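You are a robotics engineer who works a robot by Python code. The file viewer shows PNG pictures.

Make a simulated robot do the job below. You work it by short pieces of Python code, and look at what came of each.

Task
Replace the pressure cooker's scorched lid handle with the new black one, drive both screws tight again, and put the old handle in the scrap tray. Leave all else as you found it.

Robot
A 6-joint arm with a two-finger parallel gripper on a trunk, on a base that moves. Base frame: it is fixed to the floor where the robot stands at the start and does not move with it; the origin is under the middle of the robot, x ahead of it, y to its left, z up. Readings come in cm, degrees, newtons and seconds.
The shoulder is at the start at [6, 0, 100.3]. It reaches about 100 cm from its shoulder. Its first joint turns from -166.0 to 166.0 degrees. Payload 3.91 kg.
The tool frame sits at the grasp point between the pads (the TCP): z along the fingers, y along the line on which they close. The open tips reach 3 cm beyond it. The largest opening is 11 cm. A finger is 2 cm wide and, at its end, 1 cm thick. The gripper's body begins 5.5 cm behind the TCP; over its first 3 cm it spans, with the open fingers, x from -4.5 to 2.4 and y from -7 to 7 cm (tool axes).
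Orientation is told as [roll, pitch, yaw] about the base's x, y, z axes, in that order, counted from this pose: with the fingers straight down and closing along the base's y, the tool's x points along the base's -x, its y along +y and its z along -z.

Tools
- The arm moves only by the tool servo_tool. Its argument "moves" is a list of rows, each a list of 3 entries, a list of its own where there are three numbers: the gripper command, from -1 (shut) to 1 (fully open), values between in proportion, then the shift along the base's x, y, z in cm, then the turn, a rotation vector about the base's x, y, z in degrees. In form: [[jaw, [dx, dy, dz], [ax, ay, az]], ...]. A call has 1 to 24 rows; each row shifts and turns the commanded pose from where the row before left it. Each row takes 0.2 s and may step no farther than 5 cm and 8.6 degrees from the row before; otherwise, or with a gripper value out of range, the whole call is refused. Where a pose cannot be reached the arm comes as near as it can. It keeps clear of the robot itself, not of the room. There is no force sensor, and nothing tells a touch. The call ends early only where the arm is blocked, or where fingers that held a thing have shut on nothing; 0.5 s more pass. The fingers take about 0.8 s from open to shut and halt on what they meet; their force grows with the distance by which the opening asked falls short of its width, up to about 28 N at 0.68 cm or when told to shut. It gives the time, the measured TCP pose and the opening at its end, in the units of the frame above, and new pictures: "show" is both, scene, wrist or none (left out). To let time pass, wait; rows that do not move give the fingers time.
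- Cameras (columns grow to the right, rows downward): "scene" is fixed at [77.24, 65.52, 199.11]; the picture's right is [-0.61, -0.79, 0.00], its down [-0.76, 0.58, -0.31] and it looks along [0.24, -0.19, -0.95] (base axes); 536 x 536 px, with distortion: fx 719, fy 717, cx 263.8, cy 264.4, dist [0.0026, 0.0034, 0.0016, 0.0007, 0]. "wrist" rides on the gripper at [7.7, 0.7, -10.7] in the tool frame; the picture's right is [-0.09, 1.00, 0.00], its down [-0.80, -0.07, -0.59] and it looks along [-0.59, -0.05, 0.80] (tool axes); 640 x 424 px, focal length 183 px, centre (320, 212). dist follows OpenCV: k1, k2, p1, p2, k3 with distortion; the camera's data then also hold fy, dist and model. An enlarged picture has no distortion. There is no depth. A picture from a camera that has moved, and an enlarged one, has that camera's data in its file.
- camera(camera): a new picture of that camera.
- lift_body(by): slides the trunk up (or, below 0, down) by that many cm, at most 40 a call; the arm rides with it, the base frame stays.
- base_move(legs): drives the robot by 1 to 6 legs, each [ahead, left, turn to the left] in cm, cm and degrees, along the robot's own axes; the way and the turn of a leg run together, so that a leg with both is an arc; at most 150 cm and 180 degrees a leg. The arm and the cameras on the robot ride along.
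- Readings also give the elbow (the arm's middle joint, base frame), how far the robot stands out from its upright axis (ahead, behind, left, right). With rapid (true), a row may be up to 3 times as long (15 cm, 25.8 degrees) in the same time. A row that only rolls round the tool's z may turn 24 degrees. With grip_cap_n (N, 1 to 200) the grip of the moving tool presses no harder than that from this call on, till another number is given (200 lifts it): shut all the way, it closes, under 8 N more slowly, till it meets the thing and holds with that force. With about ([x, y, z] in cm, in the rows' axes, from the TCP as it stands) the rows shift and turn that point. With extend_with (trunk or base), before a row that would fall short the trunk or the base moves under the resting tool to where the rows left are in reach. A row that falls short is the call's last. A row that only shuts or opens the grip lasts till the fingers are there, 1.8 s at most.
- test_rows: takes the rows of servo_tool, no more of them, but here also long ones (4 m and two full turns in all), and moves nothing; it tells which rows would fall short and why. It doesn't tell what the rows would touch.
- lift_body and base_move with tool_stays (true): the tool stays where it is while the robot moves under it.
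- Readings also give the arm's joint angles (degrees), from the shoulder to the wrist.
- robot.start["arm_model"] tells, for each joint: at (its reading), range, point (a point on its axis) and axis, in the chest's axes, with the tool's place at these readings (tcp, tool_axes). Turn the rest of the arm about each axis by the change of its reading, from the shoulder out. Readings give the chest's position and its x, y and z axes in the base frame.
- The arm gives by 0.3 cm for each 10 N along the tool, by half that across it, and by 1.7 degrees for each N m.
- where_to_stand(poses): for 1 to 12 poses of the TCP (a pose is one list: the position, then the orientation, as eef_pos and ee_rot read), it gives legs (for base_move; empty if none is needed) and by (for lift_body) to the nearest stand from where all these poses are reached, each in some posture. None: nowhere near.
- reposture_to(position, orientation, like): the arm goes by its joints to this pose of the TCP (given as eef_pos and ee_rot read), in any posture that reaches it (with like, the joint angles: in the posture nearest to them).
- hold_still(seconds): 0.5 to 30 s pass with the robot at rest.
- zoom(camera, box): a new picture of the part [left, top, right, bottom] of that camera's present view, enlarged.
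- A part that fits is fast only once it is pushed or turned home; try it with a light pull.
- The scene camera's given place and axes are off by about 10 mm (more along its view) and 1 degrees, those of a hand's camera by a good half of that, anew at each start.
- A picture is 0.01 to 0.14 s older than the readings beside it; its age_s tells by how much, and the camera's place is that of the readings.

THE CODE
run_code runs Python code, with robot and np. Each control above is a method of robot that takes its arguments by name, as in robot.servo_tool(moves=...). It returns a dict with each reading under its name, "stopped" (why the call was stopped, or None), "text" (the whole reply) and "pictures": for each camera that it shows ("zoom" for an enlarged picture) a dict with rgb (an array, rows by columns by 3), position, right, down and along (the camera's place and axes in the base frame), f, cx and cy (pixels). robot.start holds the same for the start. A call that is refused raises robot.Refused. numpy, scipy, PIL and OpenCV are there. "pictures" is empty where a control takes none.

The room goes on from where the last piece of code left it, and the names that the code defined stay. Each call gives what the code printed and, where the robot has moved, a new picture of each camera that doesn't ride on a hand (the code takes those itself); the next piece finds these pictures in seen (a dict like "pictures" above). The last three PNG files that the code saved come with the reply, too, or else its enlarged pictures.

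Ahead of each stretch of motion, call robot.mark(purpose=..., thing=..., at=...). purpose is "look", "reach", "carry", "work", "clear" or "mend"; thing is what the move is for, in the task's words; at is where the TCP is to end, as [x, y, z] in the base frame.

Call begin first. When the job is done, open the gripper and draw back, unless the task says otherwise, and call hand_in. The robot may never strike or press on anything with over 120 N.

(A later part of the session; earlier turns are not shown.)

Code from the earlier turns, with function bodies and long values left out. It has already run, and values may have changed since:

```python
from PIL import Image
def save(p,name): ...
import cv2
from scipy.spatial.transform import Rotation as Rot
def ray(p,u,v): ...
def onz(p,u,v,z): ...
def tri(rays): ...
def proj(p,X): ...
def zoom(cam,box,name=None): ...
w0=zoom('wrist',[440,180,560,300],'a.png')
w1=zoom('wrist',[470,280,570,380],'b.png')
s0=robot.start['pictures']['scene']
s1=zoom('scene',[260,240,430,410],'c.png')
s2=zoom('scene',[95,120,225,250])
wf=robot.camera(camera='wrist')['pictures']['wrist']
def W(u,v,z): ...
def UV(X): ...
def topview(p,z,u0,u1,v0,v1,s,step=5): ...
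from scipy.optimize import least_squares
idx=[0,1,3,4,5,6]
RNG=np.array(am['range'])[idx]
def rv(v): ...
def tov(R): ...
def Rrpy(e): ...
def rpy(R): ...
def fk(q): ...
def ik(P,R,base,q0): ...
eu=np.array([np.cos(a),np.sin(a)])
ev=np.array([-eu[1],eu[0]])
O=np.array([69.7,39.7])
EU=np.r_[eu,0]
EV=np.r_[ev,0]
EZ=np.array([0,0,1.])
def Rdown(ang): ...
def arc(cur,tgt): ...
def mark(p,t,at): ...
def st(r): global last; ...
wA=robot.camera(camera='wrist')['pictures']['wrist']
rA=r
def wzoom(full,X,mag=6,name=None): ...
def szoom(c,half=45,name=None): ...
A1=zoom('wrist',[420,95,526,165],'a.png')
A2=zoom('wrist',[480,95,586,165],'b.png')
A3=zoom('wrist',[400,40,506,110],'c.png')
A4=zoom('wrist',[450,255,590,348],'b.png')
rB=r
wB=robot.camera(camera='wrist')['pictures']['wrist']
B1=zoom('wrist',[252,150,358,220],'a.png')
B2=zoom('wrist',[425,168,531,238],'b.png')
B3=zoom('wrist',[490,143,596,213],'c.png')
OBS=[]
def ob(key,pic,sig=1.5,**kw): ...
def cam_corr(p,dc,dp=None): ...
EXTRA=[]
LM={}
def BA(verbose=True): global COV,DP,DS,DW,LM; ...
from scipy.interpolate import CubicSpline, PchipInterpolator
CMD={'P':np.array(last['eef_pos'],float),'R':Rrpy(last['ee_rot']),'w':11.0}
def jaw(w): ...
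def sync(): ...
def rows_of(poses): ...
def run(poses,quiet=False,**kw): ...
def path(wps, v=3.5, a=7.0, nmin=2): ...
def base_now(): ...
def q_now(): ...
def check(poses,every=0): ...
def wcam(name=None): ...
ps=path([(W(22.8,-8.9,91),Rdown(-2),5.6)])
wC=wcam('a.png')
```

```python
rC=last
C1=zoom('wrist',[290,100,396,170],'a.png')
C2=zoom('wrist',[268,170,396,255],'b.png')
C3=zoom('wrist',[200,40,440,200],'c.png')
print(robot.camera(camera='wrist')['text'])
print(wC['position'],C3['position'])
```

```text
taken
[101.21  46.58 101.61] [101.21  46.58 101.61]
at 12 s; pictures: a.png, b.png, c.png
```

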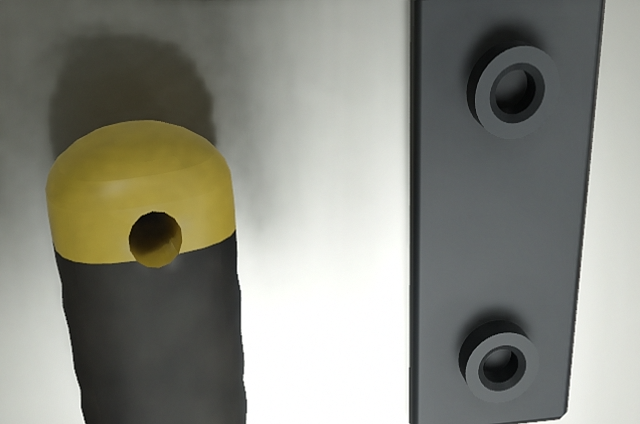

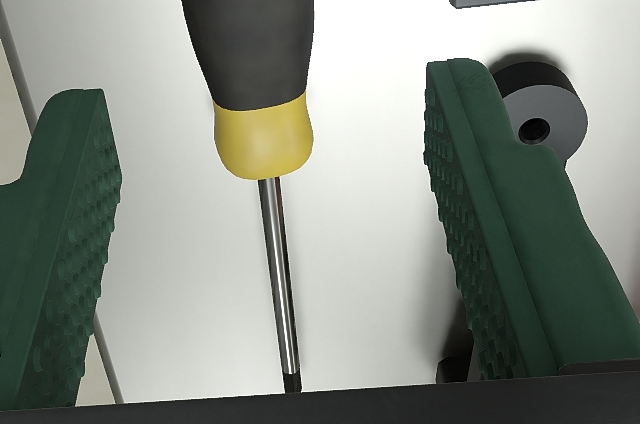

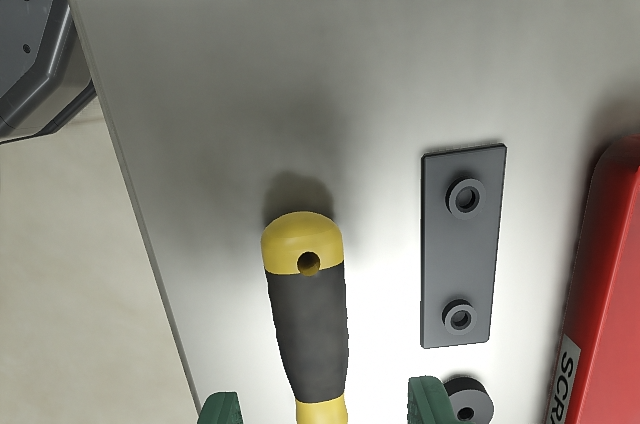

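```python
def Rcam(p):
    Rc=np.array([p['right'],p['down'],p['along']]).T; u,s,vt=np.linalg.svd(Rc); return u@vt
ms=[]
for r_,p in [(robot.start,wf),(rA,wA),(rB,wB),(rC,wC)]:
    R=Rrpy(r_['ee_rot']); ms.append((R.T@(p['position']-np.array(r_['eef_pos'])),R.T@Rcam(p))); print(ms[-1][0],tov(ms[-1][1]))
MT=np.mean([m[0] for m in ms],0); MR=Rot.from_matrix([m[1] for m in ms]).mean().as_matrix()
def toolcam(p,dw=None):
    q=dict(p); q.update(position=MT,right=MR[:,0],down=MR[:,1],along=MR[:,2]); return cam_corr(q,DW if dw is None else dw)
def toolpose(p):
    R=Rcam(p)@MR.T; return p['position']-R@MT,R
ob('C',C1,sL=(516,92),sR=(501.5,368),hang=(155.5,239)); ob('C',C2,h1=(534.5,131.5))
BA()
gz=dict(C2); gz.update(f=366,cx=(320-170)*2,cy=(212-160)*2)
for a_,b_,s in [((177,61),(103,89),-1),((186,95),(122,178),-1),((431,41),(427,63),1),((426,76),(424,155),1)]:
    o1,d1=ray(toolcam(gz),*a_); o2,d2=ray(toolcam(C2),*b_)
    print(tri([(o1-[0,s*5.5,0],d1),(o2-[0,s*5.47/2,0],d2)]))
```

```text
[  7.74   0.92 -10.7 ] [-27.65 -30.17  91.5 ]
[  7.56   0.92 -10.59] [-27.66 -30.13  91.49]
[  7.7    0.77 -10.59] [-27.61 -30.22  91.55]
[  7.82   0.52 -10.83] [-27.51 -29.99  91.5 ]
cost 10.599138398140251 DW [-0.08 -0.49 -0.48 -0.01  0.05  0.  ] [0.15 0.24 0.32 0.16 0.15 0.11] 
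DS [-0.23 -0.03  1.35  0.94  0.8   0.13] [0.63 0.56 0.45 0.28 0.32 0.14]
black [122.61  55.82 102.21] [ 53.79 -12.87 102.21] [0.15 0.1  0.41]
cardTL [130.68  19.57 106.18] [ 42.41 -48.22 106.18] [0.2  0.13 0.43]
h1 [93.   35.29 80.97] [ 17.87 -15.6   80.97] [0.07 0.11 0.42]
h2 [81.46 30.3  81.07] [  5.39 -14.06  81.07] [0.07 0.09 0.41]
hang [97.03 45.4  82.8 ] [26.46 -8.92 82.8 ] [0.08 0.1  0.41]
red [116.64  52.46 100.66] [ 46.95 -12.75 100.66] [0.13 0.09 0.41]
sL [101.15  40.59  80.88] [ 27.58 -15.14  80.88] [0.07 0.1  0.41]
sR [97.01 38.18 80.9 ] [ 22.79 -15.13  80.9 ] [0.07 0.1  0.41]
scL [128.41  51.9  100.33] [ 56.81 -19.19 100.33] [0.17 0.1  0.42]
scR [117.58  45.63 100.36] [ 44.3  -19.12 100.36] [0.12 0.1  0.41]
tip [80.32 36.44 80.19] [ 7.51 -8.19 80.19] [0.08 0.1  0.41]
(array([ 0.61, -0.02,  3.78]), [np.float64(0.013224170642066543), np.float64(0.013224170642067552)])
(array([-0.93,  0.11,  3.21]), [np.float64(0.015943554441457043), np.float64(0.015943554441456117)])
(array([0.69, 0.3 , 3.63]), [np.float64(0.01691289198827096), np.float64(0.01691289198826942)])
(array([-1.09,  0.26,  3.5 ]), [np.float64(0.03911367534165217), np.float64(0.039113675341653345)])
at 12 s; pictures: none, as the robot has not moved
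```

```python
def cw(p,key): return cam_corr(p,DW,DP[key])
def cs(p): return cam_corr(p,DS)
for uv in [(47,200),(234,200),(55,250),(237,240),(83,420),(247,420),(141,120)]: print('C1',uv,UV(onz(cw(C1,'C'),*uv,81.45)))
for uv,z in [((215,140),81),((313,130),81),((269,180),80.9),((291,372),80.3)]: print('C2',uv,UV(onz(cw(C2,'C'),*uv,z)))
for uv in [(74,0),(130,180),(199,410)]: print('edge',UV(onz(cw(C3,'C'),*uv,79.9)))
for uv in [(240,152),(640,187)]: print('edgeA',UV(onz(cw(A3,'A'),*uv,79.9)))
for uv in [(0,280),(200,355),(415,434)]: print('edgeS',UV(onz(cs(s0),*uv,79.9)))
print('butt',UV(onz(cs(s1),32,290,81.5)))
print('side handle',UV(tri([ray(cs(s0),248,259),ray(cw(wB,'B'),381,200)])[0]),UV(onz(cs(s0),248,259,93)),UV(onz(cs(s0),268,214,93)))
pts=np.array([UV(onz(cs(s0),*uv,97)) for uv in [(77,195),(246,195),(160,276),(160,117)]]);print(pts)
```

```text
C1 (47, 200) [26.99 -7.06 81.45]
C1 (234, 200) [ 26.59 -10.27  81.45]
C1 (55, 250) [26.15 -7.04 81.45]
C1 (237, 240) [ 25.92 -10.26  81.45]
C1 (83, 420) [22.94 -6.97 81.45]
C1 (247, 420) [ 22.55 -10.14  81.45]
C1 (141, 120) [28.03 -8.86 81.45]
C2 (215, 140) [18.65 -7.15 81.  ]
C2 (313, 130) [18.65 -9.77 81.  ]
C2 (269, 180) [17.12 -8.42 80.9 ]
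C2 (291, 372) [ 8.88 -8.19 80.3 ]
edge [34.96 -2.19 79.9 ]
edge [29.72 -2.18 79.9 ]
edge [19.13 -2.04 79.9 ]
edgeA [-0.44 -1.77 79.9 ]
edgeA [12.39 -1.76 79.9 ]
edgeS [74.23 -0.   79.9 ]
edgeS [37.31 -0.79 79.9 ]
edgeS [ 0.21 -1.86 79.9 ]
butt [27.88 -8.4  81.5 ]
side handle [ 34.46 -15.3   92.81] [ 34.49 -15.25  93.  ] [ 34.41 -23.41  93.  ]
[[ 62.06 -13.81  97.  ]
 [ 38.15 -23.49  97.  ]
 [ 44.93  -6.67  97.  ]
 [ 55.96 -30.93  97.  ]]
at 12 s; pictures: none, as the robot has not moved
```

```python
def run(poses,quiet=False,**kw):
    n=len(poses); k=int(np.ceil(n/24)); 
    for ch in np.array_split(np.arange(n),k):
        ps=[poses[i] for i in ch]
        r=robot.servo_tool(moves=rows_of(ps),**kw)
        CMD['P'],CMD['R'],CMD['w']=np.array(ps[-1][0]),ps[-1][1],ps[-1][2]
        e=np.r_[np.array(r['eef_pos'])-CMD['P'],tov(Rrpy(r['ee_rot'])@CMD['R'].T)]; ERR.append(e)
        st(r); print('   err',e)
        extra=r['text'].split('\n')[12:]
        if extra: print('   ',extra)
        if r['stopped'] or np.linalg.norm(e[:3])>1.2:
            print(r['text']); raise RuntimeError('stopped')
    return r
ERR=[]
def grip(w,**kw): return run([(CMD['P'],CMD['R'],w)],**kw)
print(last['text'])
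PICK0=(W(23.0,-8.5,83.65),Rdown(-1.4))
mark('reach','screwdriver',PICK0[0])
run(path([(*PICK0,5.6)],v=2.5))
wD=wcam('a.png'); rD=last; cD=dict(CMD)
print(toolpose(wD)[0]-CMD['P'])
D1=zoom('wrist',[240,120,420,240],'b.png')
D2=wzoom(wD,(LM['sL']+LM['sR'])/2,3.5,'c.png')
```

```text
time_s: 11.8
eef_pos: [94.05, 43.38, 90.78]
ee_rot: [-0.3, 0.0, -151.7]
gripper_width: 5.47
joint angles: [11.6, 44.6, 0.0, 76.7, -0.1, 58.9, 60.0]
elbow: [101.47, 71.5, 134.35]
joints allow a turn about the tool's z of: [110.0, -230.0]
trunk travel left (down, up): [-41.8, 12.2]
robot x, y, heading: [100.89, 104.19, -79.9]
stands out: [64.8, 28.0, 28.0, 28.0]
chest position: [101.12, 103.84, 100.29]
chest axes: [[0.1717, -0.9851, -0.0014], [0.9851, 0.1717, 0.0005], [-0.0002, -0.0015, 1.0]]
t 13.2 pos [93.93, 44.04, 83.63] uv [23.09 -8.52 83.63] rot [-0.2, 0.0, -151.1] w 5.47 q [11.8, 50.7, 0.0, 79.9, -0.1, 49.6, 59.4] stop None
   err [ 0.09  0.03 -0.02  0.18  0.1  -0.1 ]
[0.02 0.24 0.02]
at 13 s; pictures: scene, a.png, b.png, c.png
```

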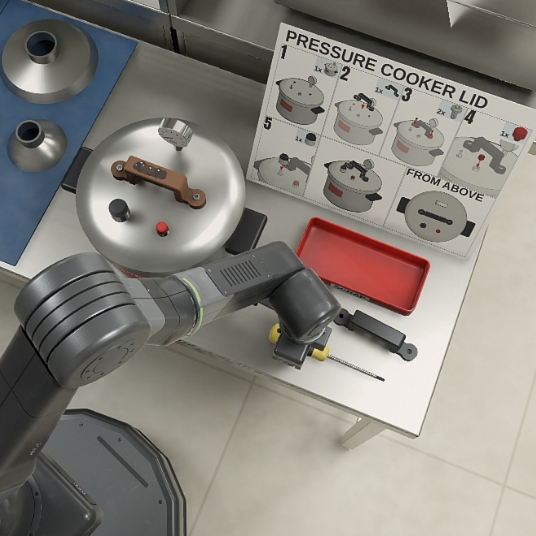

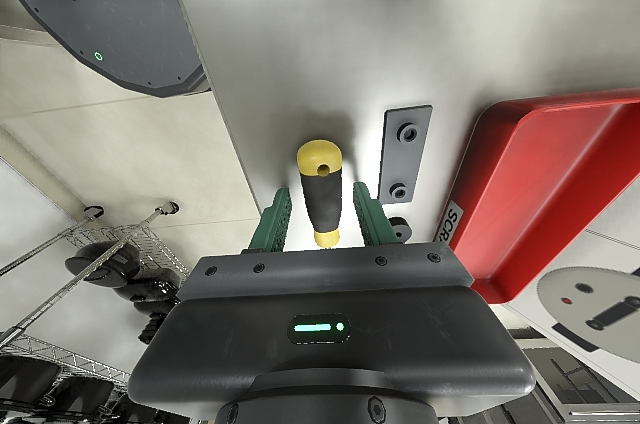

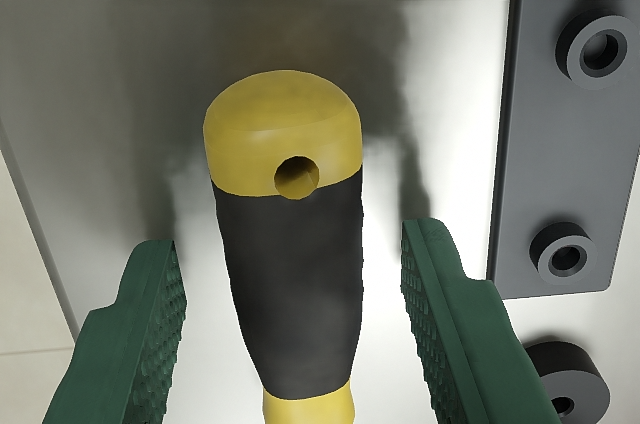

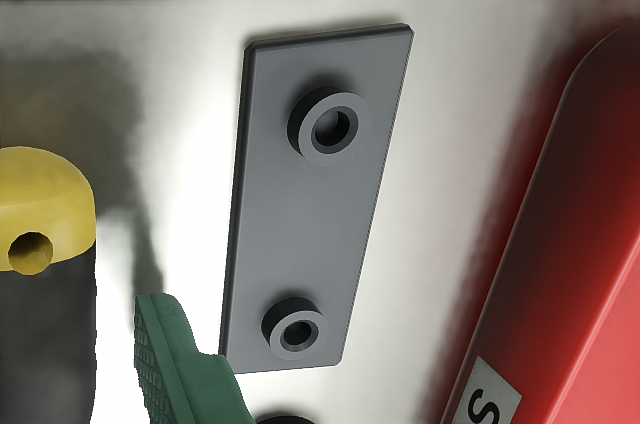

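```python
grip(0)
E1=zoom('wrist',[240,120,420,240],'b.png'); rE=last
print(toolpose(E1)[0]-CMD['P'])
```

```text
t 14.3 pos [93.82, 43.99, 83.63] uv [22.97 -8.51 83.63] rot [-0.4, 0.3, -151.1] w 3.27 q [11.8, 50.7, 0.0, 79.6, 0.0, 50.0, 59.3] stop None
   err [-0.02 -0.02 -0.02  0.5  -0.07 -0.1 ]
[ 0.09  0.11 -0.01]
at 14 s; pictures: scene, b.png
```

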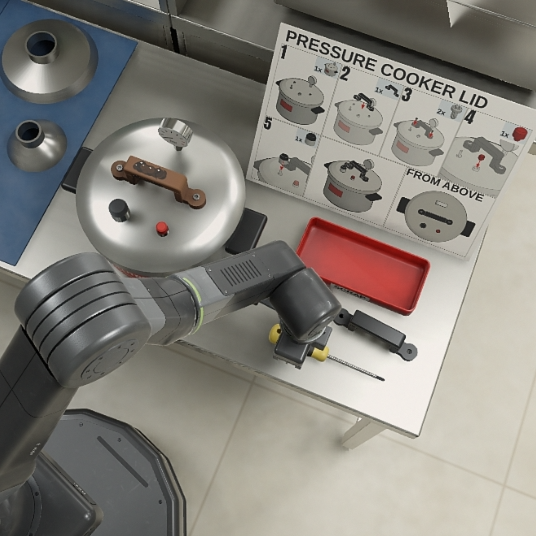

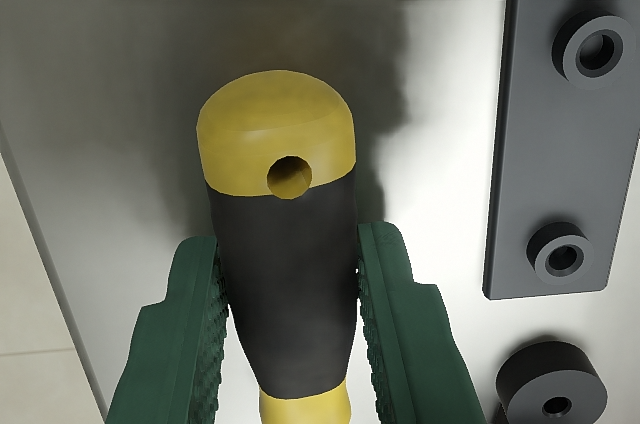

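```python
SET0=(W(31.3,-6.5,83.68),Rdown(96))
mark('carry','screwdriver',SET0[0])
ps=path([(W(23.5,-8.2,89.5),Rdown(4),0),(W(27,-7,90.2),Rdown(55),0),(W(31.2,-6.5,88.3),Rdown(95),0),(*SET0,0)],v=2.5)
if check(ps): run(ps)
wF=wcam('a.png'); rF=last; cF=dict(CMD)
F1=zoom('wrist',[240,120,420,240],'b.png')
print(toolpose(F1)[0]-CMD['P'])
```

```text
n 19 min [  4.71  39.81  79.4    0.01  42.47 -31.23] max [11.78 49.62 92.23  0.02 55.75 58.27] end [  4.71  45.35  92.23   0.02  42.47 -31.23] err 0.0 maxstep 6.7
t 18.5 pos [100.23, 49.87, 83.7] uv [31.48 -6.68 83.7 ] rot [0.1, -0.1, -53.8] w 3.27 q [4.5, 45.2, 0.0, 92.3, 0.1, 42.4, -30.9] stop None
   err [ 0.24 -0.06  0.02 -0.02 -0.14 -0.2 ]
[ 0.25  0.04 -0.08]
at 19 s; pictures: scene, a.png, b.png
```

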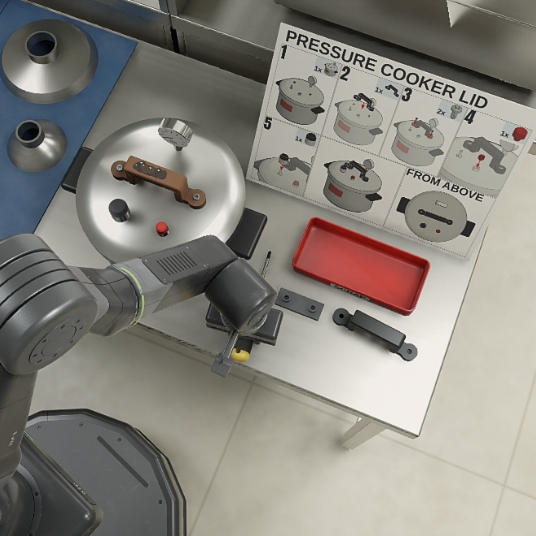

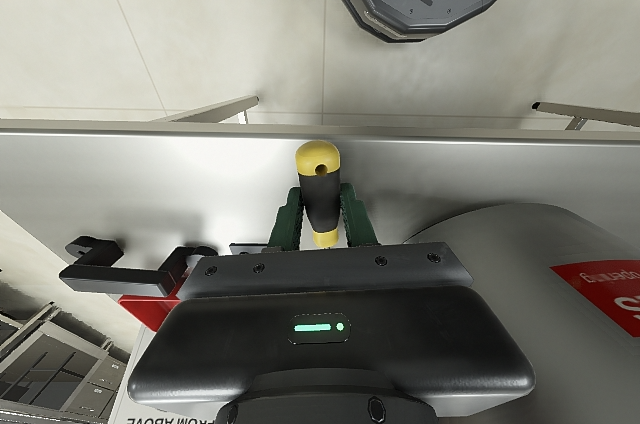

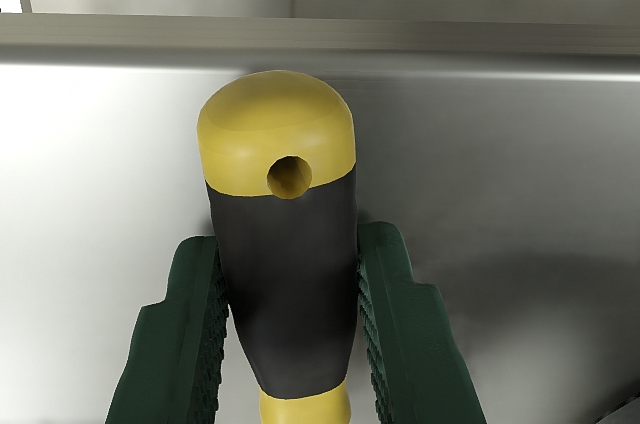

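```python
def fused(p,r,c=None):
    P1,R1=toolpose(p); Ps=[P1,np.array(r['eef_pos'])]; Rs=[R1,Rrpy(r['ee_rot'])]
    if c is not None: Ps.append(c['P']+BIAS)
    P=np.mean(Ps,0); R=Rot.from_matrix(Rs).mean().as_matrix(); Rc=R@MR
    q=dict(p); q.update(position=P+R@MT,right=Rc[:,0],down=Rc[:,1],along=Rc[:,2]); return q
MT=np.array([7.7,0.72,-10.68]); BIAS=np.array([0.1,0.02,-0.04])
meta={'0':(robot.start,None),'A':(rA,None),'B':(rB,None),'C':(rC,{'P':W(22.8,-8.9,91)})}
cache={}
for i,o in enumerate(OBS):
    if o[0]!='S':
        if id(o[1]) not in cache: cache[id(o[1])]=fused(o[1],*meta[o[0]])
        OBS[i]=(o[0],cache[id(o[1])],*o[2:])
ob('D',fused(D2,rD,cD),sL=(333,129),sR=(299,335),hang=(30,253))
ob('D',fused(D1,rD,cD),h1=(559,408))
# fingertip corners (inner face, camera side) as seen at three openings
FT=[(gz,11.0,(177,61),(431,41)),(C2,5.55,(103,89),(427,63)),(E1,3.27,(216,237),(358,225))]
def fing(dw,ds,dp,L):
    r=[]
    for p,w,a_,b_ in FT:
        c=toolcam(p,dw); A=onz(c,*a_,3.0); B=onz(c,*b_,3.0)
        r+=[(A[1]+B[1])/2/0.05,(A[0]-B[0])/0.08]
        r.append((B[1]-A[1]-w-0.08)/0.1)
    return r
EXTRA[:]=[fing]
BA(); print(np.array(fing(DW,DS,DP,LM)))
c=cam_corr(fused(F1,rF,cF),DW)
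for uv in [(20,48),(280,53),(620,60),(20,63),(620,77)]: print(UV(onz(c,*uv,80.0)))
for uv in [(20,15),(620,26)]: print('low',UV(onz(c,*uv,76)))
print('butt',UV(onz(c,277,70,81.6)))
```

```text
cost 11.735616792790427 DW [-0.22 -0.31 -0.72 -0.01  0.14  0.01] [0.05 0.1  0.1  0.1  0.09 0.11] 
DS [-0.03 -0.04  0.83  0.97  0.72  0.13] [0.54 0.55 0.29 0.27 0.27 0.14]
black [122.58  55.82 102.53] [ 53.77 -12.85 102.53] [0.13 0.08 0.16]
cardTL [130.65  19.5  106.56] [ 42.35 -48.26 106.56] [0.18 0.12 0.18]
h1 [92.93 35.27 81.26] [ 17.79 -15.58  81.26] [0.06 0.08 0.15]
h2 [81.38 30.25 81.32] [  5.29 -14.06  81.32] [0.07 0.07 0.14]
hang [96.97 45.39 83.1 ] [26.4  -8.89 83.1 ] [0.06 0.06 0.15]
red [116.61  52.45 100.96] [ 46.91 -12.74 100.96] [0.12 0.08 0.16]
sL [101.08  40.58  81.18] [ 27.51 -15.12  81.18] [0.06 0.06 0.15]
sR [96.94 38.16 81.19] [ 22.72 -15.11  81.19] [0.06 0.06 0.14]
scL [128.4   51.9  100.66] [ 56.8  -19.18 100.66] [0.15 0.09 0.17]
scR [117.55  45.6  100.66] [ 44.26 -19.12 100.66] [0.11 0.09 0.16]
tip [80.23 36.4  80.45] [ 7.41 -8.17 80.45] [0.07 0.07 0.14]
[ 0.31 -0.03 -0.69 -0.   -0.13 -0.02 -0.29 -0.29  1.35]
[25.6  -1.75 80.  ]
[31.18 -1.77 80.  ]
[38.58 -1.81 80.  ]
[25.53 -2.06 80.  ]
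[38.7  -2.17 80.  ]
low [24.27 -1.89 76.  ]
low [40.31 -1.93 76.  ]
butt [31.13 -1.7  81.6 ]
at 19 s; pictures: none, as the robot has not moved
```

```python
ZT=80.2
def boxpts(x0,x1,y0,y1,z0,z1,s=1.0):
    g=[np.linspace(a,b,max(2,int((b-a)/s)+1)) for a,b in((x0,x1),(y0,y1),(z0,z1))]
    return np.stack(np.meshgrid(*g),-1).reshape(-1,3)
def handpts(w):
    h=w/2
    return {'fing':np.vstack([boxpts(-1,1,h,h+1,1,3),boxpts(-1,1,-h-1,-h,1,3),boxpts(-1.3,1.3,h,h+2,-5.5,1),boxpts(-1.3,1.3,-h-2,-h,-5.5,1)]),
     'body':np.vstack([boxpts(-4.5,2.4,-7,7,-8.5,-5.5),boxpts(-4.5,3,-7.5,7.5,-12,-8.5),boxpts(-4.8,4.8,-4.8,4.8,-26,-12,2)]),
     'cam':boxpts(3,10.5,-2,3.4,-14,-9)}
def sdbox(X,lo,hi):
    d=np.maximum(np.array(lo)-X,X-np.array(hi)); return np.linalg.norm(np.maximum(d,0),axis=1)+np.minimum(d.max(1),0)
def sdcyl(X,c,r,z1):
    d=np.stack([np.linalg.norm(X[:,:2]-c,axis=1)-r,X[:,2]-z1],1); return np.linalg.norm(np.maximum(d,0),axis=1)+np.minimum(d.max(1),0)
OBST={'table':lambda X:sdbox(X,[-.5,-60,75.5],[160,-1.85,ZT]),'pot':lambda X:sdcyl(X,[50.5,-19.15],13,98.5),
 'side':lambda X:sdbox(X,[34.3,-23.5,90.5],[67,-15.1,93.6]),'gauge':lambda X:sdbox(X,[47.8,-26.5,98],[53.3,-23,107]),
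 'black':lambda X:sdcyl(X,[53.8,-12.85],1.6,102.6),'red':lambda X:sdcyl(X,[46.9,-12.75],1,101),
 'card':lambda X:sdbox(np.c_[X[:,0],(X[:,1]+33)*0.866+(X[:,2]-ZT)*0.5,-(X[:,1]+33)*0.5+(X[:,2]-ZT)*0.866],[0,-1,0],[43,0,31]),
 'tray':lambda X:sdbox(X,[5.5,-30.5,80],[28.5,-19.8,83]),'trunk':lambda X:sdcyl(X,[59.6,39.5],16,110)}
def toUV(X): d=X[:,:2]-O; return np.c_[d@eu,d@ev,X[:,2]]
def clear(poses,extra={},held=None,wmin=0,lim=4):
    best={}
    for i,(p,r,w) in enumerate(poses):
        hp=handpts(max(w,wmin))
        if held is not None: hp['held']=held
        for n,pts in hp.items():
            X=toUV(pts@r.T+p)
            for o,f in {**OBST,**extra}.items():
                d=f(X).min()
                if d<lim and d<best.get((n,o),(99,))[0]: best[(n,o)]=(round(float(d),1),i)
    print(best)
def fkw(q):
    b=base_now(); Rb=rv([0,0,b[2]]); p,r,_=fk(q); return Rb@p+[b[0],b[1],b[3]],Rb@r
def Rlevel(ang,pitch):
    z=-(np.cos(np.radians(ang))*EU+np.sin(np.radians(ang))*EV)*np.cos(np.radians(pitch))-EZ*np.sin(np.radians(pitch))
    y=np.cross(z,EZ); y/=np.linalg.norm(y); return np.array([np.cross(y,z),y,z]).T
RL=Rlevel(96,4.3); BUTT=W(30.95,-1.7,81.95)
PRE=BUTT-RL[:,2]*5.0
b=base_now()
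P1=W(31,-5.0,88.5)
qa,_=ik(P1,SET0[1],b,q_now()); qb,e=ik(PRE,RL,b,[49,73,105,105,89,0]); print(qa,qb,e)
wps=[(CMD['P']+[0,0,2.0],CMD['R'],5.6),(P1,SET0[1],5.6)]
for s in np.linspace(0,1,9)[1:]:
    p,r=fkw(qa+(qb-qa)*s); print(UV(p))
    wps.append((p,r,5.6))
wps[-1]=(PRE,RL,5.6)
ps=path(wps,a=7.6); print(check(ps))
drv={'drv':lambda X:sdbox(X,[29.3,-12.5,80],[33.5,-1.7,83.3])}
clear(ps[3:],drv)
print(robot.test_rows(moves=rows_of(ps)[:24])['text'])
```

```text
[  5.88  39.14  93.     0.02  47.9  -32.39] [ 52.35  68.2  105.07 100.57  84.4    6.68] 1.3560613942097648e-14
[32.74 -0.25 84.57]
[35.27  3.06 82.02]
[37.77  4.75 80.71]
[39.45  5.   80.41]
[39.72  4.27 80.77]
[38.23  3.24 81.43]
[35.02  2.67 82.05]
[30.43  3.26 82.32]
n 27 min [  4.76  39.39  91.97   0.02  44.17 -32.03] max [ 52.35  68.2  105.07 100.57  84.4    6.68] end [ 52.35  68.2  105.07 100.57  84.4    6.68] err 0.0 maxstep 4.5
True
{('fing', 'table'): (0.7, 16), ('fing', 'drv'): (-0.0, 0), ('body', 'drv'): (1.4, 11), ('body', 'table'): (3.8, 13)}
every row is in reach
at 19 s; pictures: scene
```

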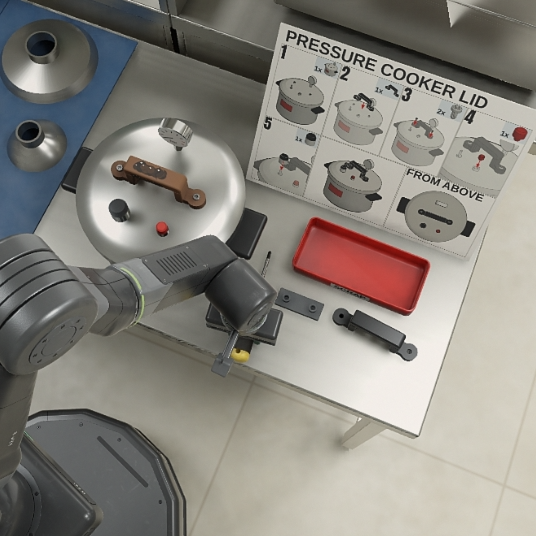

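```python
def slerp(Ra,Rb,s): return rv(tov(Rb@Ra.T)*s)@Ra
Rmid=fkw((qa+qb)/2)[1]
print(np.linalg.norm(tov(Rmid@SET0[1].T)),np.linalg.norm(tov(RL@Rmid.T)),np.linalg.norm(tov(RL@SET0[1].T)))
def Rsw(s): return slerp(SET0[1],Rmid,2*s) if s<.5 else slerp(Rmid,RL,2*s-1)
SWING=[(W(31.3,-6.2,87.6),Rsw(0.0),5.8),(W(31.3,-3.0,89.3),Rsw(0.15),5.8),(W(31.3,2.5,87.8),Rsw(0.5),5.8),(W(30.6,5.0,84),Rsw(0.85),5.8),(PRE,RL,5.8)]
w_=CMD['w']; CMD['w']=5.8
ps=path(SWING,a=8.2); CMD['w']=w_
print(check(ps),max(np.linalg.norm(r[2]) for r in rows_of(ps)))
clear(ps[2:],drv)
```

```text
92.91426475707384 88.53865828460033 180.0
n 25 min [  4.79  40.39  85.06   0.02  44.49 -31.35] max [ 52.7   68.2  105.07 100.57  84.4    6.68] end [ 52.35  68.2  105.07 100.57  84.4    6.68] err 0.0 maxstep 6.3
True 8.160706486445582
{('fing', 'drv'): (1.8, 4), ('body', 'pot'): (2.4, 0), ('fing', 'table'): (2.0, 22)}
at 19 s; pictures: none, as the robot has not moved
```

```python
mark('reach','screwdriver',BUTT+RL[:,2]*4.0)
run([(CMD['P'],CMD['R'],5.8)]+ps)
wG=wcam('a.png'); rG=last; cG=dict(CMD)
G1=zoom('wrist',[250,110,400,210],'b.png')
S3=szoom((254,305),62,'c.png')
print(toolpose(G1)[0]-CMD['P'])
```

```text
t 22.0 pos [95.82, 57.04, 88.0] uv [31.3   1.74 88.  ] rot [36.2, 30.7, -113.3] w 5.75 q [29.3, 46.7, 0.0, 85.9, 39.1, 78.6, -4.8] stop None
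   err [-0.01 -0.12 -0.17  0.2  -0.02  0.03]
t 25.7 pos [94.45, 57.88, 82.14] uv [30.55  3.16 82.14] rot [-2.6, 85.3, 124.0] w 5.75 q [52.0, 68.0, 0.0, 105.1, 100.7, 84.1, 6.9] stop None
   err [ 0.15 -0.03 -0.18  0.44  0.06  0.19]
[ 0.18 -0.07 -0.07]
at 26 s; pictures: scene, a.png, b.png, c.png
```

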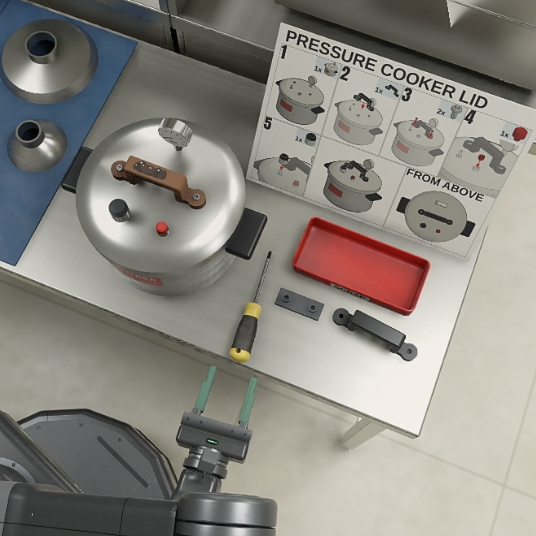

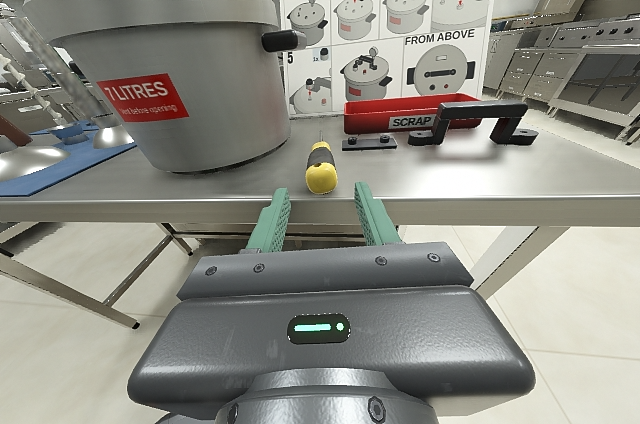

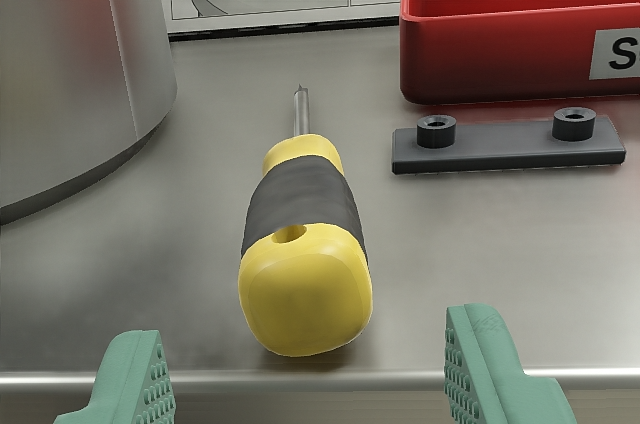

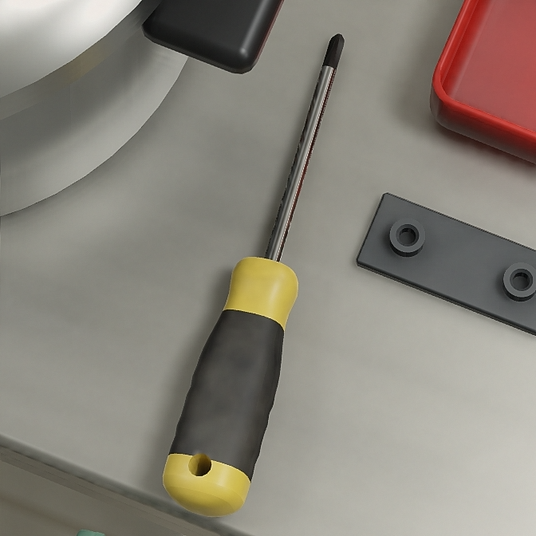

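```python
G2=zoom('wrist',[295,105,401,175],'a.png')
G3=zoom('wrist',[400,80,545,176],'b.png')
G4=zoom('wrist',[270,135,376,205],'c.png')
```

```text
at 26 s; pictures: a.png, b.png, c.png
```

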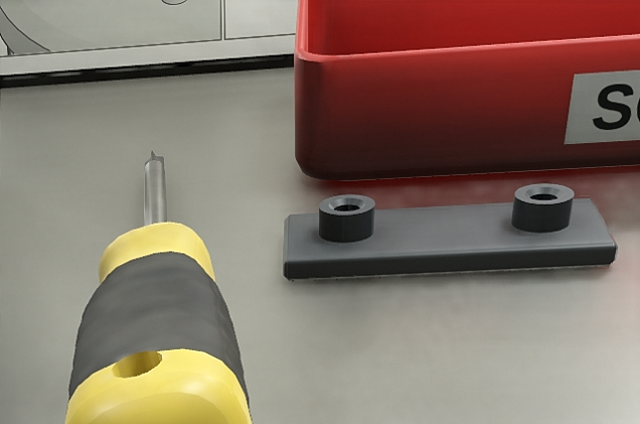

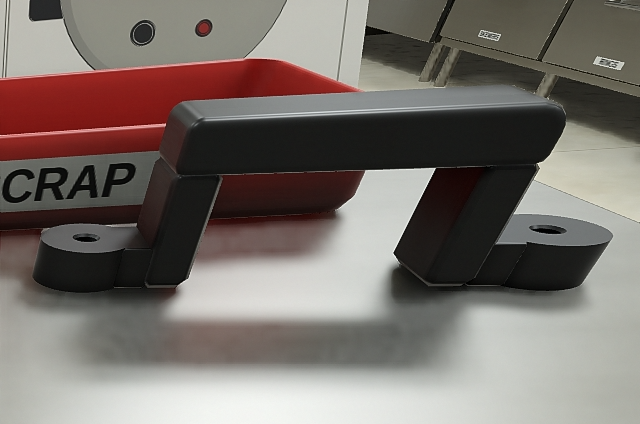

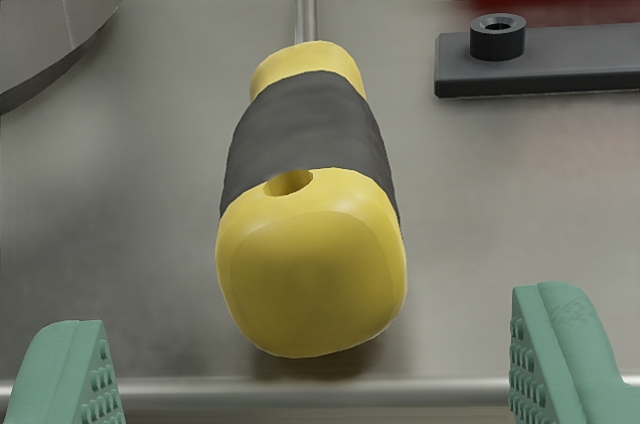

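```python
BIAS=np.array([0.12,0.0,-0.08])
G2f,G3f,G4f=[fused(p,rG,cG) for p in (G2,G3,G4)]
ob('G',G2f,sL=(346.5,204.5),sR=(544.5,194),tip2=(153,151)); ob('G',G3f,h1=(86.5,237.5),h2=(547,229.5)); ob('G',G4f,hang2=(288,182.5))
ob('S',S3,1,tip2=(340,34),hang2=(200,465.5),sL=(407,235.5))
BA(); print(DP['G'])
g4=cw(G4f,'G'); s3=cs(S3)
# centre of the butt cap (about 1.1 cm in from the end)
X,e=tri([ray(g4,312,266),ray(s3,207,488)]); print('cap',UV(X),e)
d=LM['tip2']-X; print(np.linalg.norm(d),np.degrees(np.arcsin(d[2]/np.linalg.norm(d))),np.degrees(np.arctan2(-d@EV,-d@EU)))
# table height from the foot of the new handle and the plate
def onv(p,u,v,V):
    o,d=ray(p,u,v); t=(V-UV(o)[1])/(d@EV); return UV(o+t*d)
print('plate corner',UV(tri([ray(cw(G2f,'G'),287,262),ray(s3,358,263)])[0]), onv(cw(G2f,'G'),287,279,-13.62))
print('foot',onv(cw(G3f,'G'),75,292,-15.58+1.45),onv(cw(G3f,'G'),82,254,-15.58+1.45))
print('bar top',onv(cw(G3f,'G'),360,101,-14.85),'bar bottom',onv(cw(G3f,'G'),360,171,-13.7))
```

```text
cost 13.260293083023598 DW [-0.25 -0.35 -0.74 -0.    0.21  0.09] [0.04 0.06 0.07 0.1  0.07 0.09] 
DS [0.11 0.13 0.78 1.06 0.62 0.19] [0.45 0.51 0.26 0.25 0.22 0.12]
black [122.63  55.85 102.57] [ 53.82 -12.85 102.57] [0.11 0.08 0.1 ]
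cardTL [130.66  19.51 106.64] [ 42.36 -48.26 106.64] [0.17 0.12 0.12]
h1 [92.98 35.31 81.26] [ 17.86 -15.56  81.26] [0.04 0.06 0.07]
h2 [81.45 30.31 81.26] [  5.38 -14.05  81.26] [0.04 0.06 0.06]
hang [97.03 45.44 83.13] [26.48 -8.88 83.13] [0.04 0.04 0.07]
hang2 [98.46 52.82 83.12] [31.44 -3.23 83.12] [0.05 0.06 0.07]
red [116.65  52.48 100.99] [ 46.96 -12.73 100.99] [0.1  0.08 0.11]
sL [101.13  40.63  81.22] [ 27.58 -15.1   81.22] [0.04 0.05 0.06]
sR [97.   38.21 81.22] [ 22.79 -15.1   81.22] [0.03 0.05 0.06]
scL [128.45  51.92 100.71] [ 56.86 -19.19 100.71] [0.13 0.08 0.12]
scR [117.59  45.63 100.69] [ 44.3  -19.12 100.69] [0.09 0.08 0.11]
tip [80.29 36.47 80.43] [ 7.5  -8.14 80.43] [0.05 0.06 0.08]
tip2 [109.55  37.39  80.64] [ 33.2  -22.15  80.64] [0.07 0.07 0.08]
[-0.02 -0.    0.01 -0.01  0.01 -0.02]
cap [31.06 -2.77 81.8 ] [np.float64(0.06085111059726643), np.float64(0.060851110597286664)]
19.537578626862967 -3.398576638592674 96.32076542189871
plate corner [ 29.04 -13.55  80.46] [ 29.07 -13.62  80.  ]
foot [ 18.32 -14.13  80.01] [ 18.41 -14.13  81.24]
bar top [ 11.63 -14.85  84.91] bar bottom [ 11.53 -13.7   83.36]
at 26 s; pictures: none, as the robot has not moved
```

```python
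ZT=80.0
CMD['P']=CMD['P']+np.array([0.13,-0.01,-0.09]); CMD['R']=rv([0.22,0.02,0])@CMD['R']; BIAS=np.zeros(3); ERR.clear()
RL=Rlevel(96.3,3.95); GRASP=W(31.06,-2.77,81.8)+RL[:,2]*2.9
print(UV(GRASP))
ps=path([(GRASP,RL,5.0)],v=2.5); clear(ps)
mark('reach','screwdriver',GRASP)
run(ps)
H0=zoom('wrist',[235,130,415,250],'a.png'); S4=szoom((245,345),45,'c.png')
```

```text
[31.38 -5.65 81.6 ]
{('fing', 'table'): (0.2, 5), ('body', 'table'): (1.0, 5)}
t 27.4 pos [99.61, 50.69, 81.52] uv [31.36 -5.66 81.52] rot [-2.9, 85.9, 123.7] w 5.19 q [39.5, 68.8, 0.0, 100.4, 112.7, 81.6, 10.1] stop None
   err [-0.01 -0.02 -0.08  0.24 -0.08 -0.11]
at 27 s; pictures: scene, a.png, c.png
```

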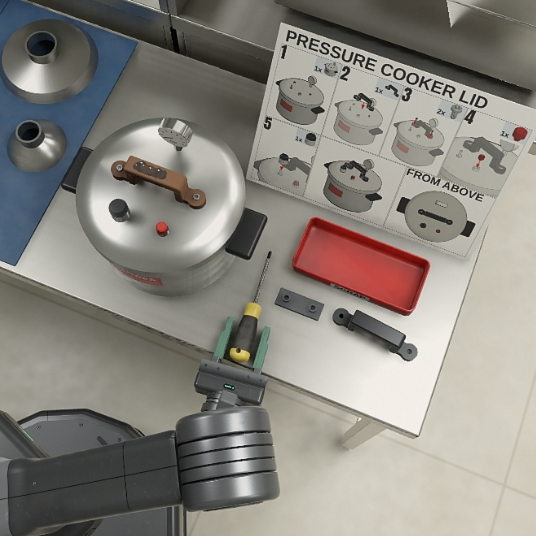

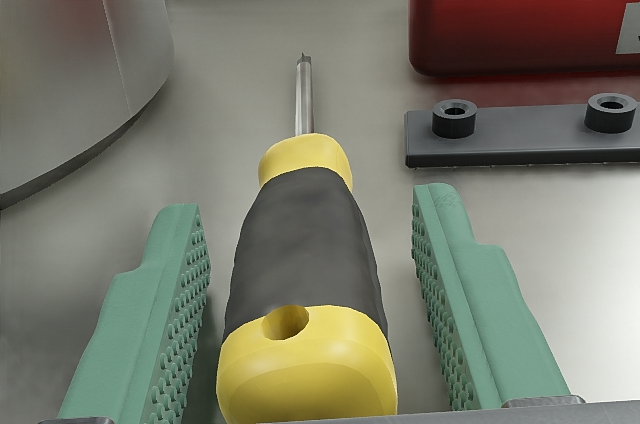

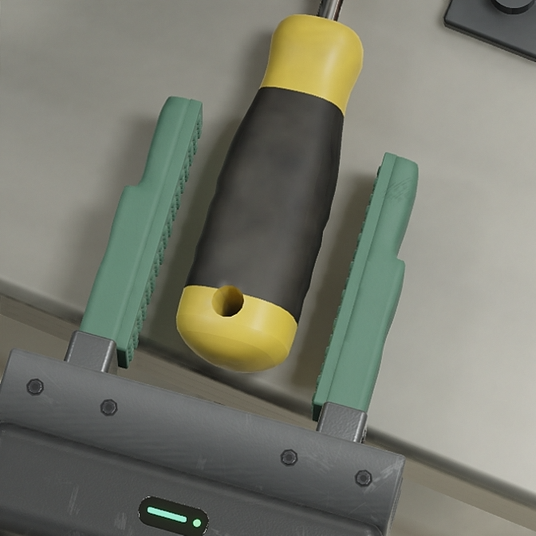

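```python
grip(0); rH=last; cH=dict(CMD)
H1=zoom('wrist',[235,130,415,250],'a.png'); H2=zoom('wrist',[268,112,374,182],'b.png'); S5=szoom((254,310),66,'c.png')
print(proj(toolcam(H2),[0,0,16.6]),proj(toolcam(H2),[0,0,8]))
```

```text
t 28.3 pos [99.6, 50.67, 81.52] uv [31.34 -5.67 81.52] rot [0.4, 86.1, 127.0] w 3.29 q [39.5, 68.9, 0.0, 100.3, 112.7, 81.8, 9.9] stop None
   err [-0.02 -0.04 -0.08 -0.06 -0.01 -0.1 ]
[317.52 214.07] [320.64 358.79]
at 28 s; pictures: scene, a.png, b.png, c.png
```

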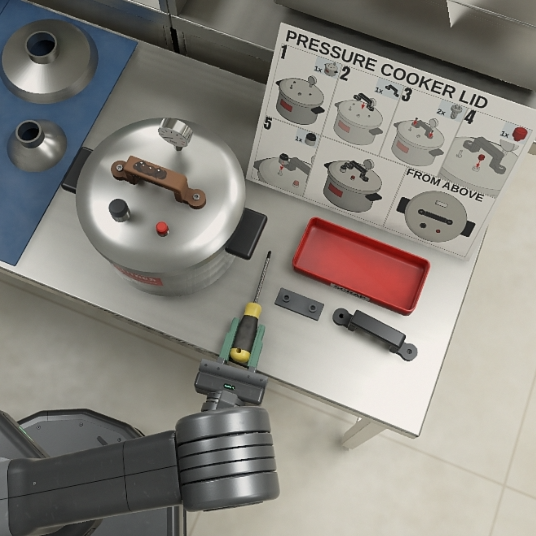

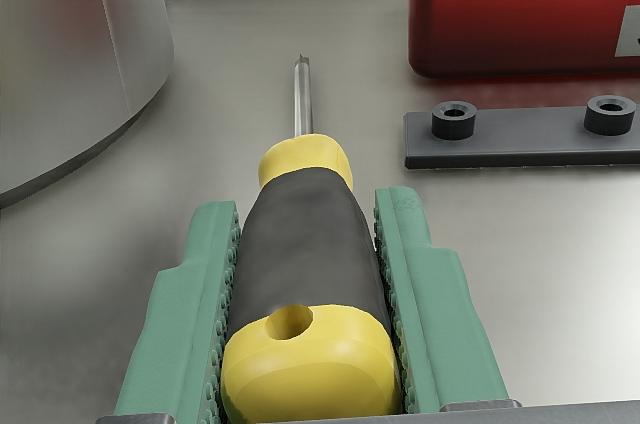

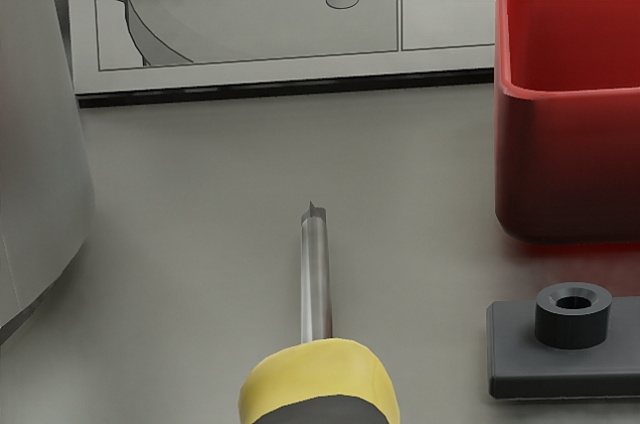

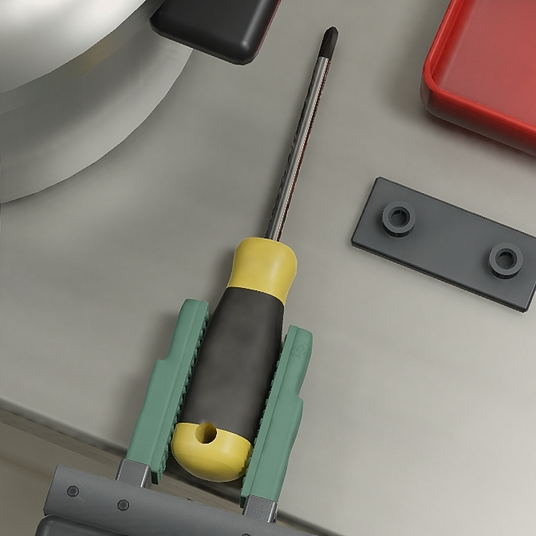

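```python
def rect(p,X,half=1.0,n=400,grid=True):
    # top view about X; picture right = -u, down = +v
    t=np.linspace(-half,half,n); A,B=np.meshgrid(t,t)
    P=np.array(X)+(-A[...,None])*EU+B[...,None]*EV
    q=proj(p,P.reshape(-1,3)).reshape(n,n,2).astype(np.float32)
    im=cv2.remap(p['rgb'],q[...,0]-0.5,q[...,1]-0.5,cv2.INTER_CUBIC)
    if grid:
        for k in (0,n-25): cv2.line(im,(n//2,k),(n//2,k+25),(255,0,0),1); cv2.line(im,(k,n//2),(k+25,n//2),(255,0,0),1)
        cv2.circle(im,(n//2,n//2),2,(255,0,0),-1)
    return im
def sz(X,half=20,name=None): return szoom(proj(cs(s0),X),half,name)
zL=sz(LM['scL']); zR=sz(LM['scR'])
B2f=[o[1] for o in OBS if o[0]=='B' and o[2]=='scR'][0]; B3f=[o[1] for o in OBS if o[0]=='B' and o[2]=='scL'][0]
Image.fromarray(np.vstack([np.hstack([rect(cs(zL),LM['scL'],.7),rect(cs(zR),LM['scR'],.7)]),np.hstack([rect(cw(B3f,'B'),LM['scL'],.7),rect(cw(B2f,'B'),LM['scR'],.7)])])).save('a.png')
t_=sz(LM['tip2'],12,'b.png')
Image.fromarray(np.clip((t_['rgb']/255.)**0.5*300,0,255).astype(np.uint8)).save('b.png')
t_=zoom('wrist',[308,140,332,156],'c.png')
```

```text
at 28 s; pictures: a.png, b.png, c.png
```

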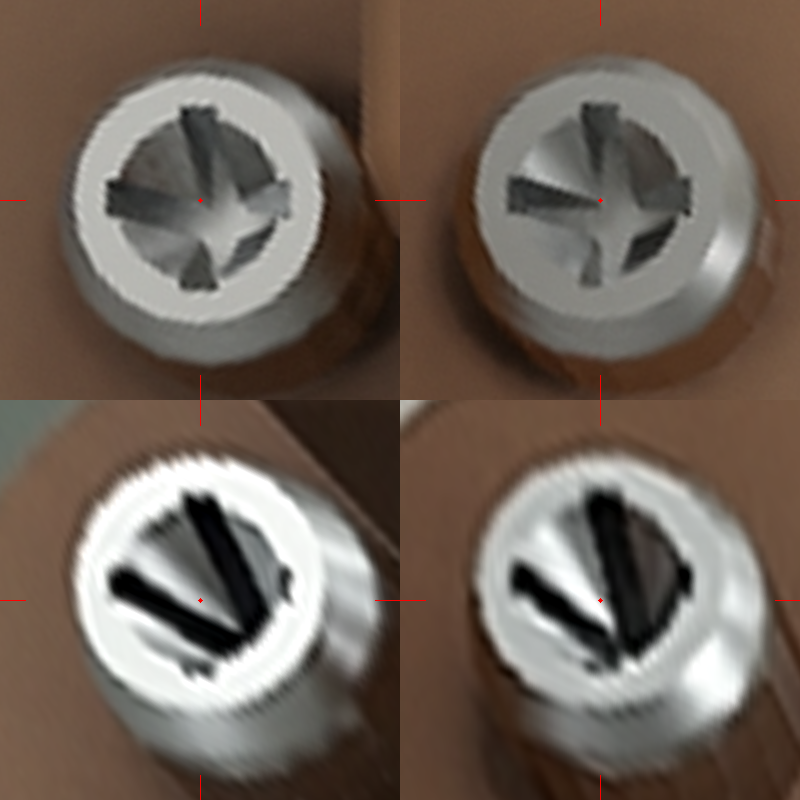

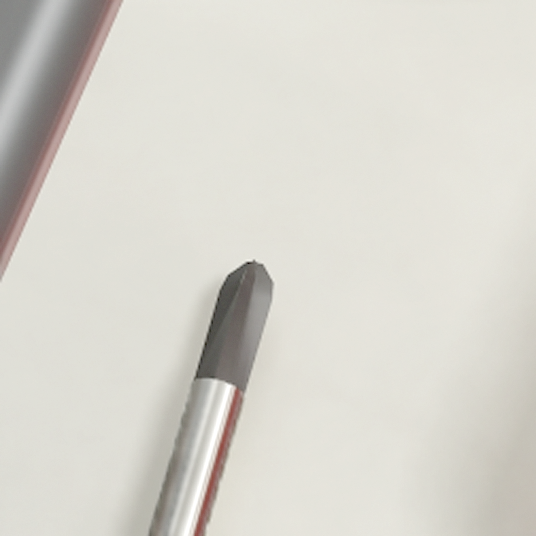

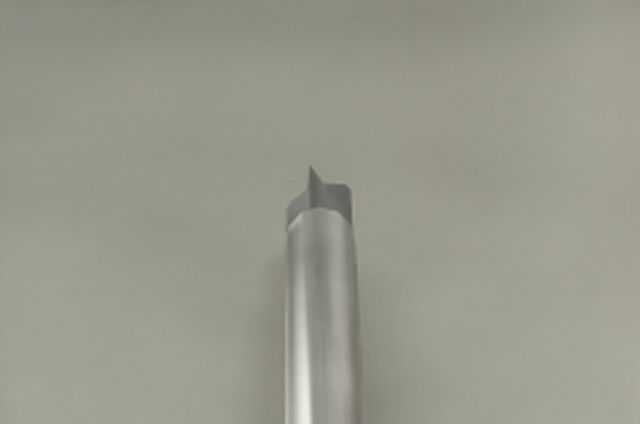

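```python
def onx(p,u,v,x):
    o,d=ray(p,u,v); return o+d*(x-o[0])/d[0]
h=onx(toolcam(H1),289,322,1.42); print('hole',h,np.degrees(np.arctan2(h[1],1.42)))
TIP=onz(toolcam(H2),313.3,208,16.62); print('tip',TIP)
print('shaft',onz(toolcam(H2),316.5,340,8.6))
for ang in (-90,-85,-80): print(ang,ik(LM['scR']+[0,0,16.4],Rdown(ang),base_now(),[-16,32,47,0,100,165])[0],ik(LM['scL']+[0,0,16.4],Rdown(ang),base_now(),[-16,32,47,0,100,165])[0])
def drvpts(): return np.vstack([boxpts(-1.6,1.6,-1.6,1.6,-4,6.5),boxpts(-.3,.3,-.3,.3,6.5,16.6)])
def tippath(wps,**kw):
    P=CMD['P']; CMD['P']=P+CMD['R']@TIP
    try: ps=path(wps,**kw)
    finally: CMD['P']=P
    return [(p-r@TIP,r,w) for p,r,w in ps]
Rv=Rdown(-84)
ps=tippath([(W(31.5,-19.5,85.5),slerp(RL,Rv,0.04),0),(W(30.5,-16,95),slerp(RL,Rv,0.4),0),(W(35.5,-17,102.8),slerp(RL,Rv,0.85),0),(LM['scR']+[0,0,1.5],Rv,0)],v=2.2,a=5)
print(check(ps),max(np.linalg.norm(r[1]) for r in rows_of(ps))); clear(ps,held=drvpts(),wmin=3.3)
```

```text
hole [ 1.42 -0.27 -2.44] -10.844185549933634
tip [ 0.15 -0.09 16.62]
shaft [ 0.12 -0.06  8.6 ]
-90 [-13.38  31.12  54.26   0.03  94.65 172.88] [-26.87  28.94  57.44   0.04  93.65 186.37]
-85 [-13.38  31.12  54.27   0.03  94.65 167.88] [-26.87  28.94  57.44   0.04  93.65 181.37]
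-80 [-13.38  31.12  54.27   0.03  94.65 162.88] [-26.87  28.94  57.45   0.04  93.65 176.37]
n 23 min [-13.25  13.65  51.91   0.03  49.14  10.86] max [ 43.41  67.3  105.5  111.73  97.25 166.75] end [-13.25  30.88  51.91   0.03  97.25 166.75] err 0.0 maxstep 13.1
True 3.0475603840623435
{('fing', 'table'): (1.0, 0), ('body', 'table'): (1.5, 0), ('held', 'table'): (0.3, 0), ('held', 'tray'): (3.0, 2), ('held', 'side'): (3.4, 5), ('held', 'pot'): (3.7, 22)}
at 28 s; pictures: none, as the robot has not moved
```

```python
PH=11.0
Rv=Rdown(-PH)
ps=tippath([(W(31.5,-19.5,85.5),slerp(RL,Rv,0.04),0),(W(30.5,-16,95),slerp(RL,Rv,0.4),0),(W(35.5,-17,102.8),slerp(RL,Rv,0.85),0),(LM['scR']+[0,0,1.2],Rv,0)],v=2.4,a=6)
ok=check(ps); print(ok,max(np.linalg.norm(r[1]) for r in rows_of(ps))); clear(ps,held=drvpts(),wmin=3.3)
mark('carry','screwdriver',ps[-1][0])
if ok: run(ps)
def look(X,names=('a.png','b.png'),half=22):
    w=zoom('wrist',[280,118,360,171],names[0]); s=sz(X,half,names[1]); w=fused(w,last,CMD); return w,s
I1,IS=look(LM['scR']); wI=wcam('c.png'); rI=last; cI=dict(CMD)
```

```text
n 23 min [-13.21  24.01  51.93   0.03  67.51  10.95] max [ 43.92  67.16 101.73 111.24  96.92  93.71] end [-13.21  31.18  51.93   0.03  96.92  93.71] err 0.0 maxstep 7.1
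True 3.4738514864888024
{('fing', 'table'): (1.1, 0), ('body', 'table'): (1.5, 0), ('held', 'table'): (0.4, 0), ('held', 'tray'): (3.1, 2), ('held', 'side'): (3.4, 5), ('held', 'pot'): (3.4, 22)}
t 34.1 pos [117.26, 45.51, 118.74] uv [ 43.96 -19.06 118.74] rot [-0.3, 0.2, -160.9] w 3.29 q [-12.9, 31.0, 0.0, 51.8, 0.3, 97.4, 93.7] stop None
   err [-0.21  0.02  0.23  0.35 -0.09 -0.3 ]
at 34 s; pictures: scene, a.png, b.png, c.png
```

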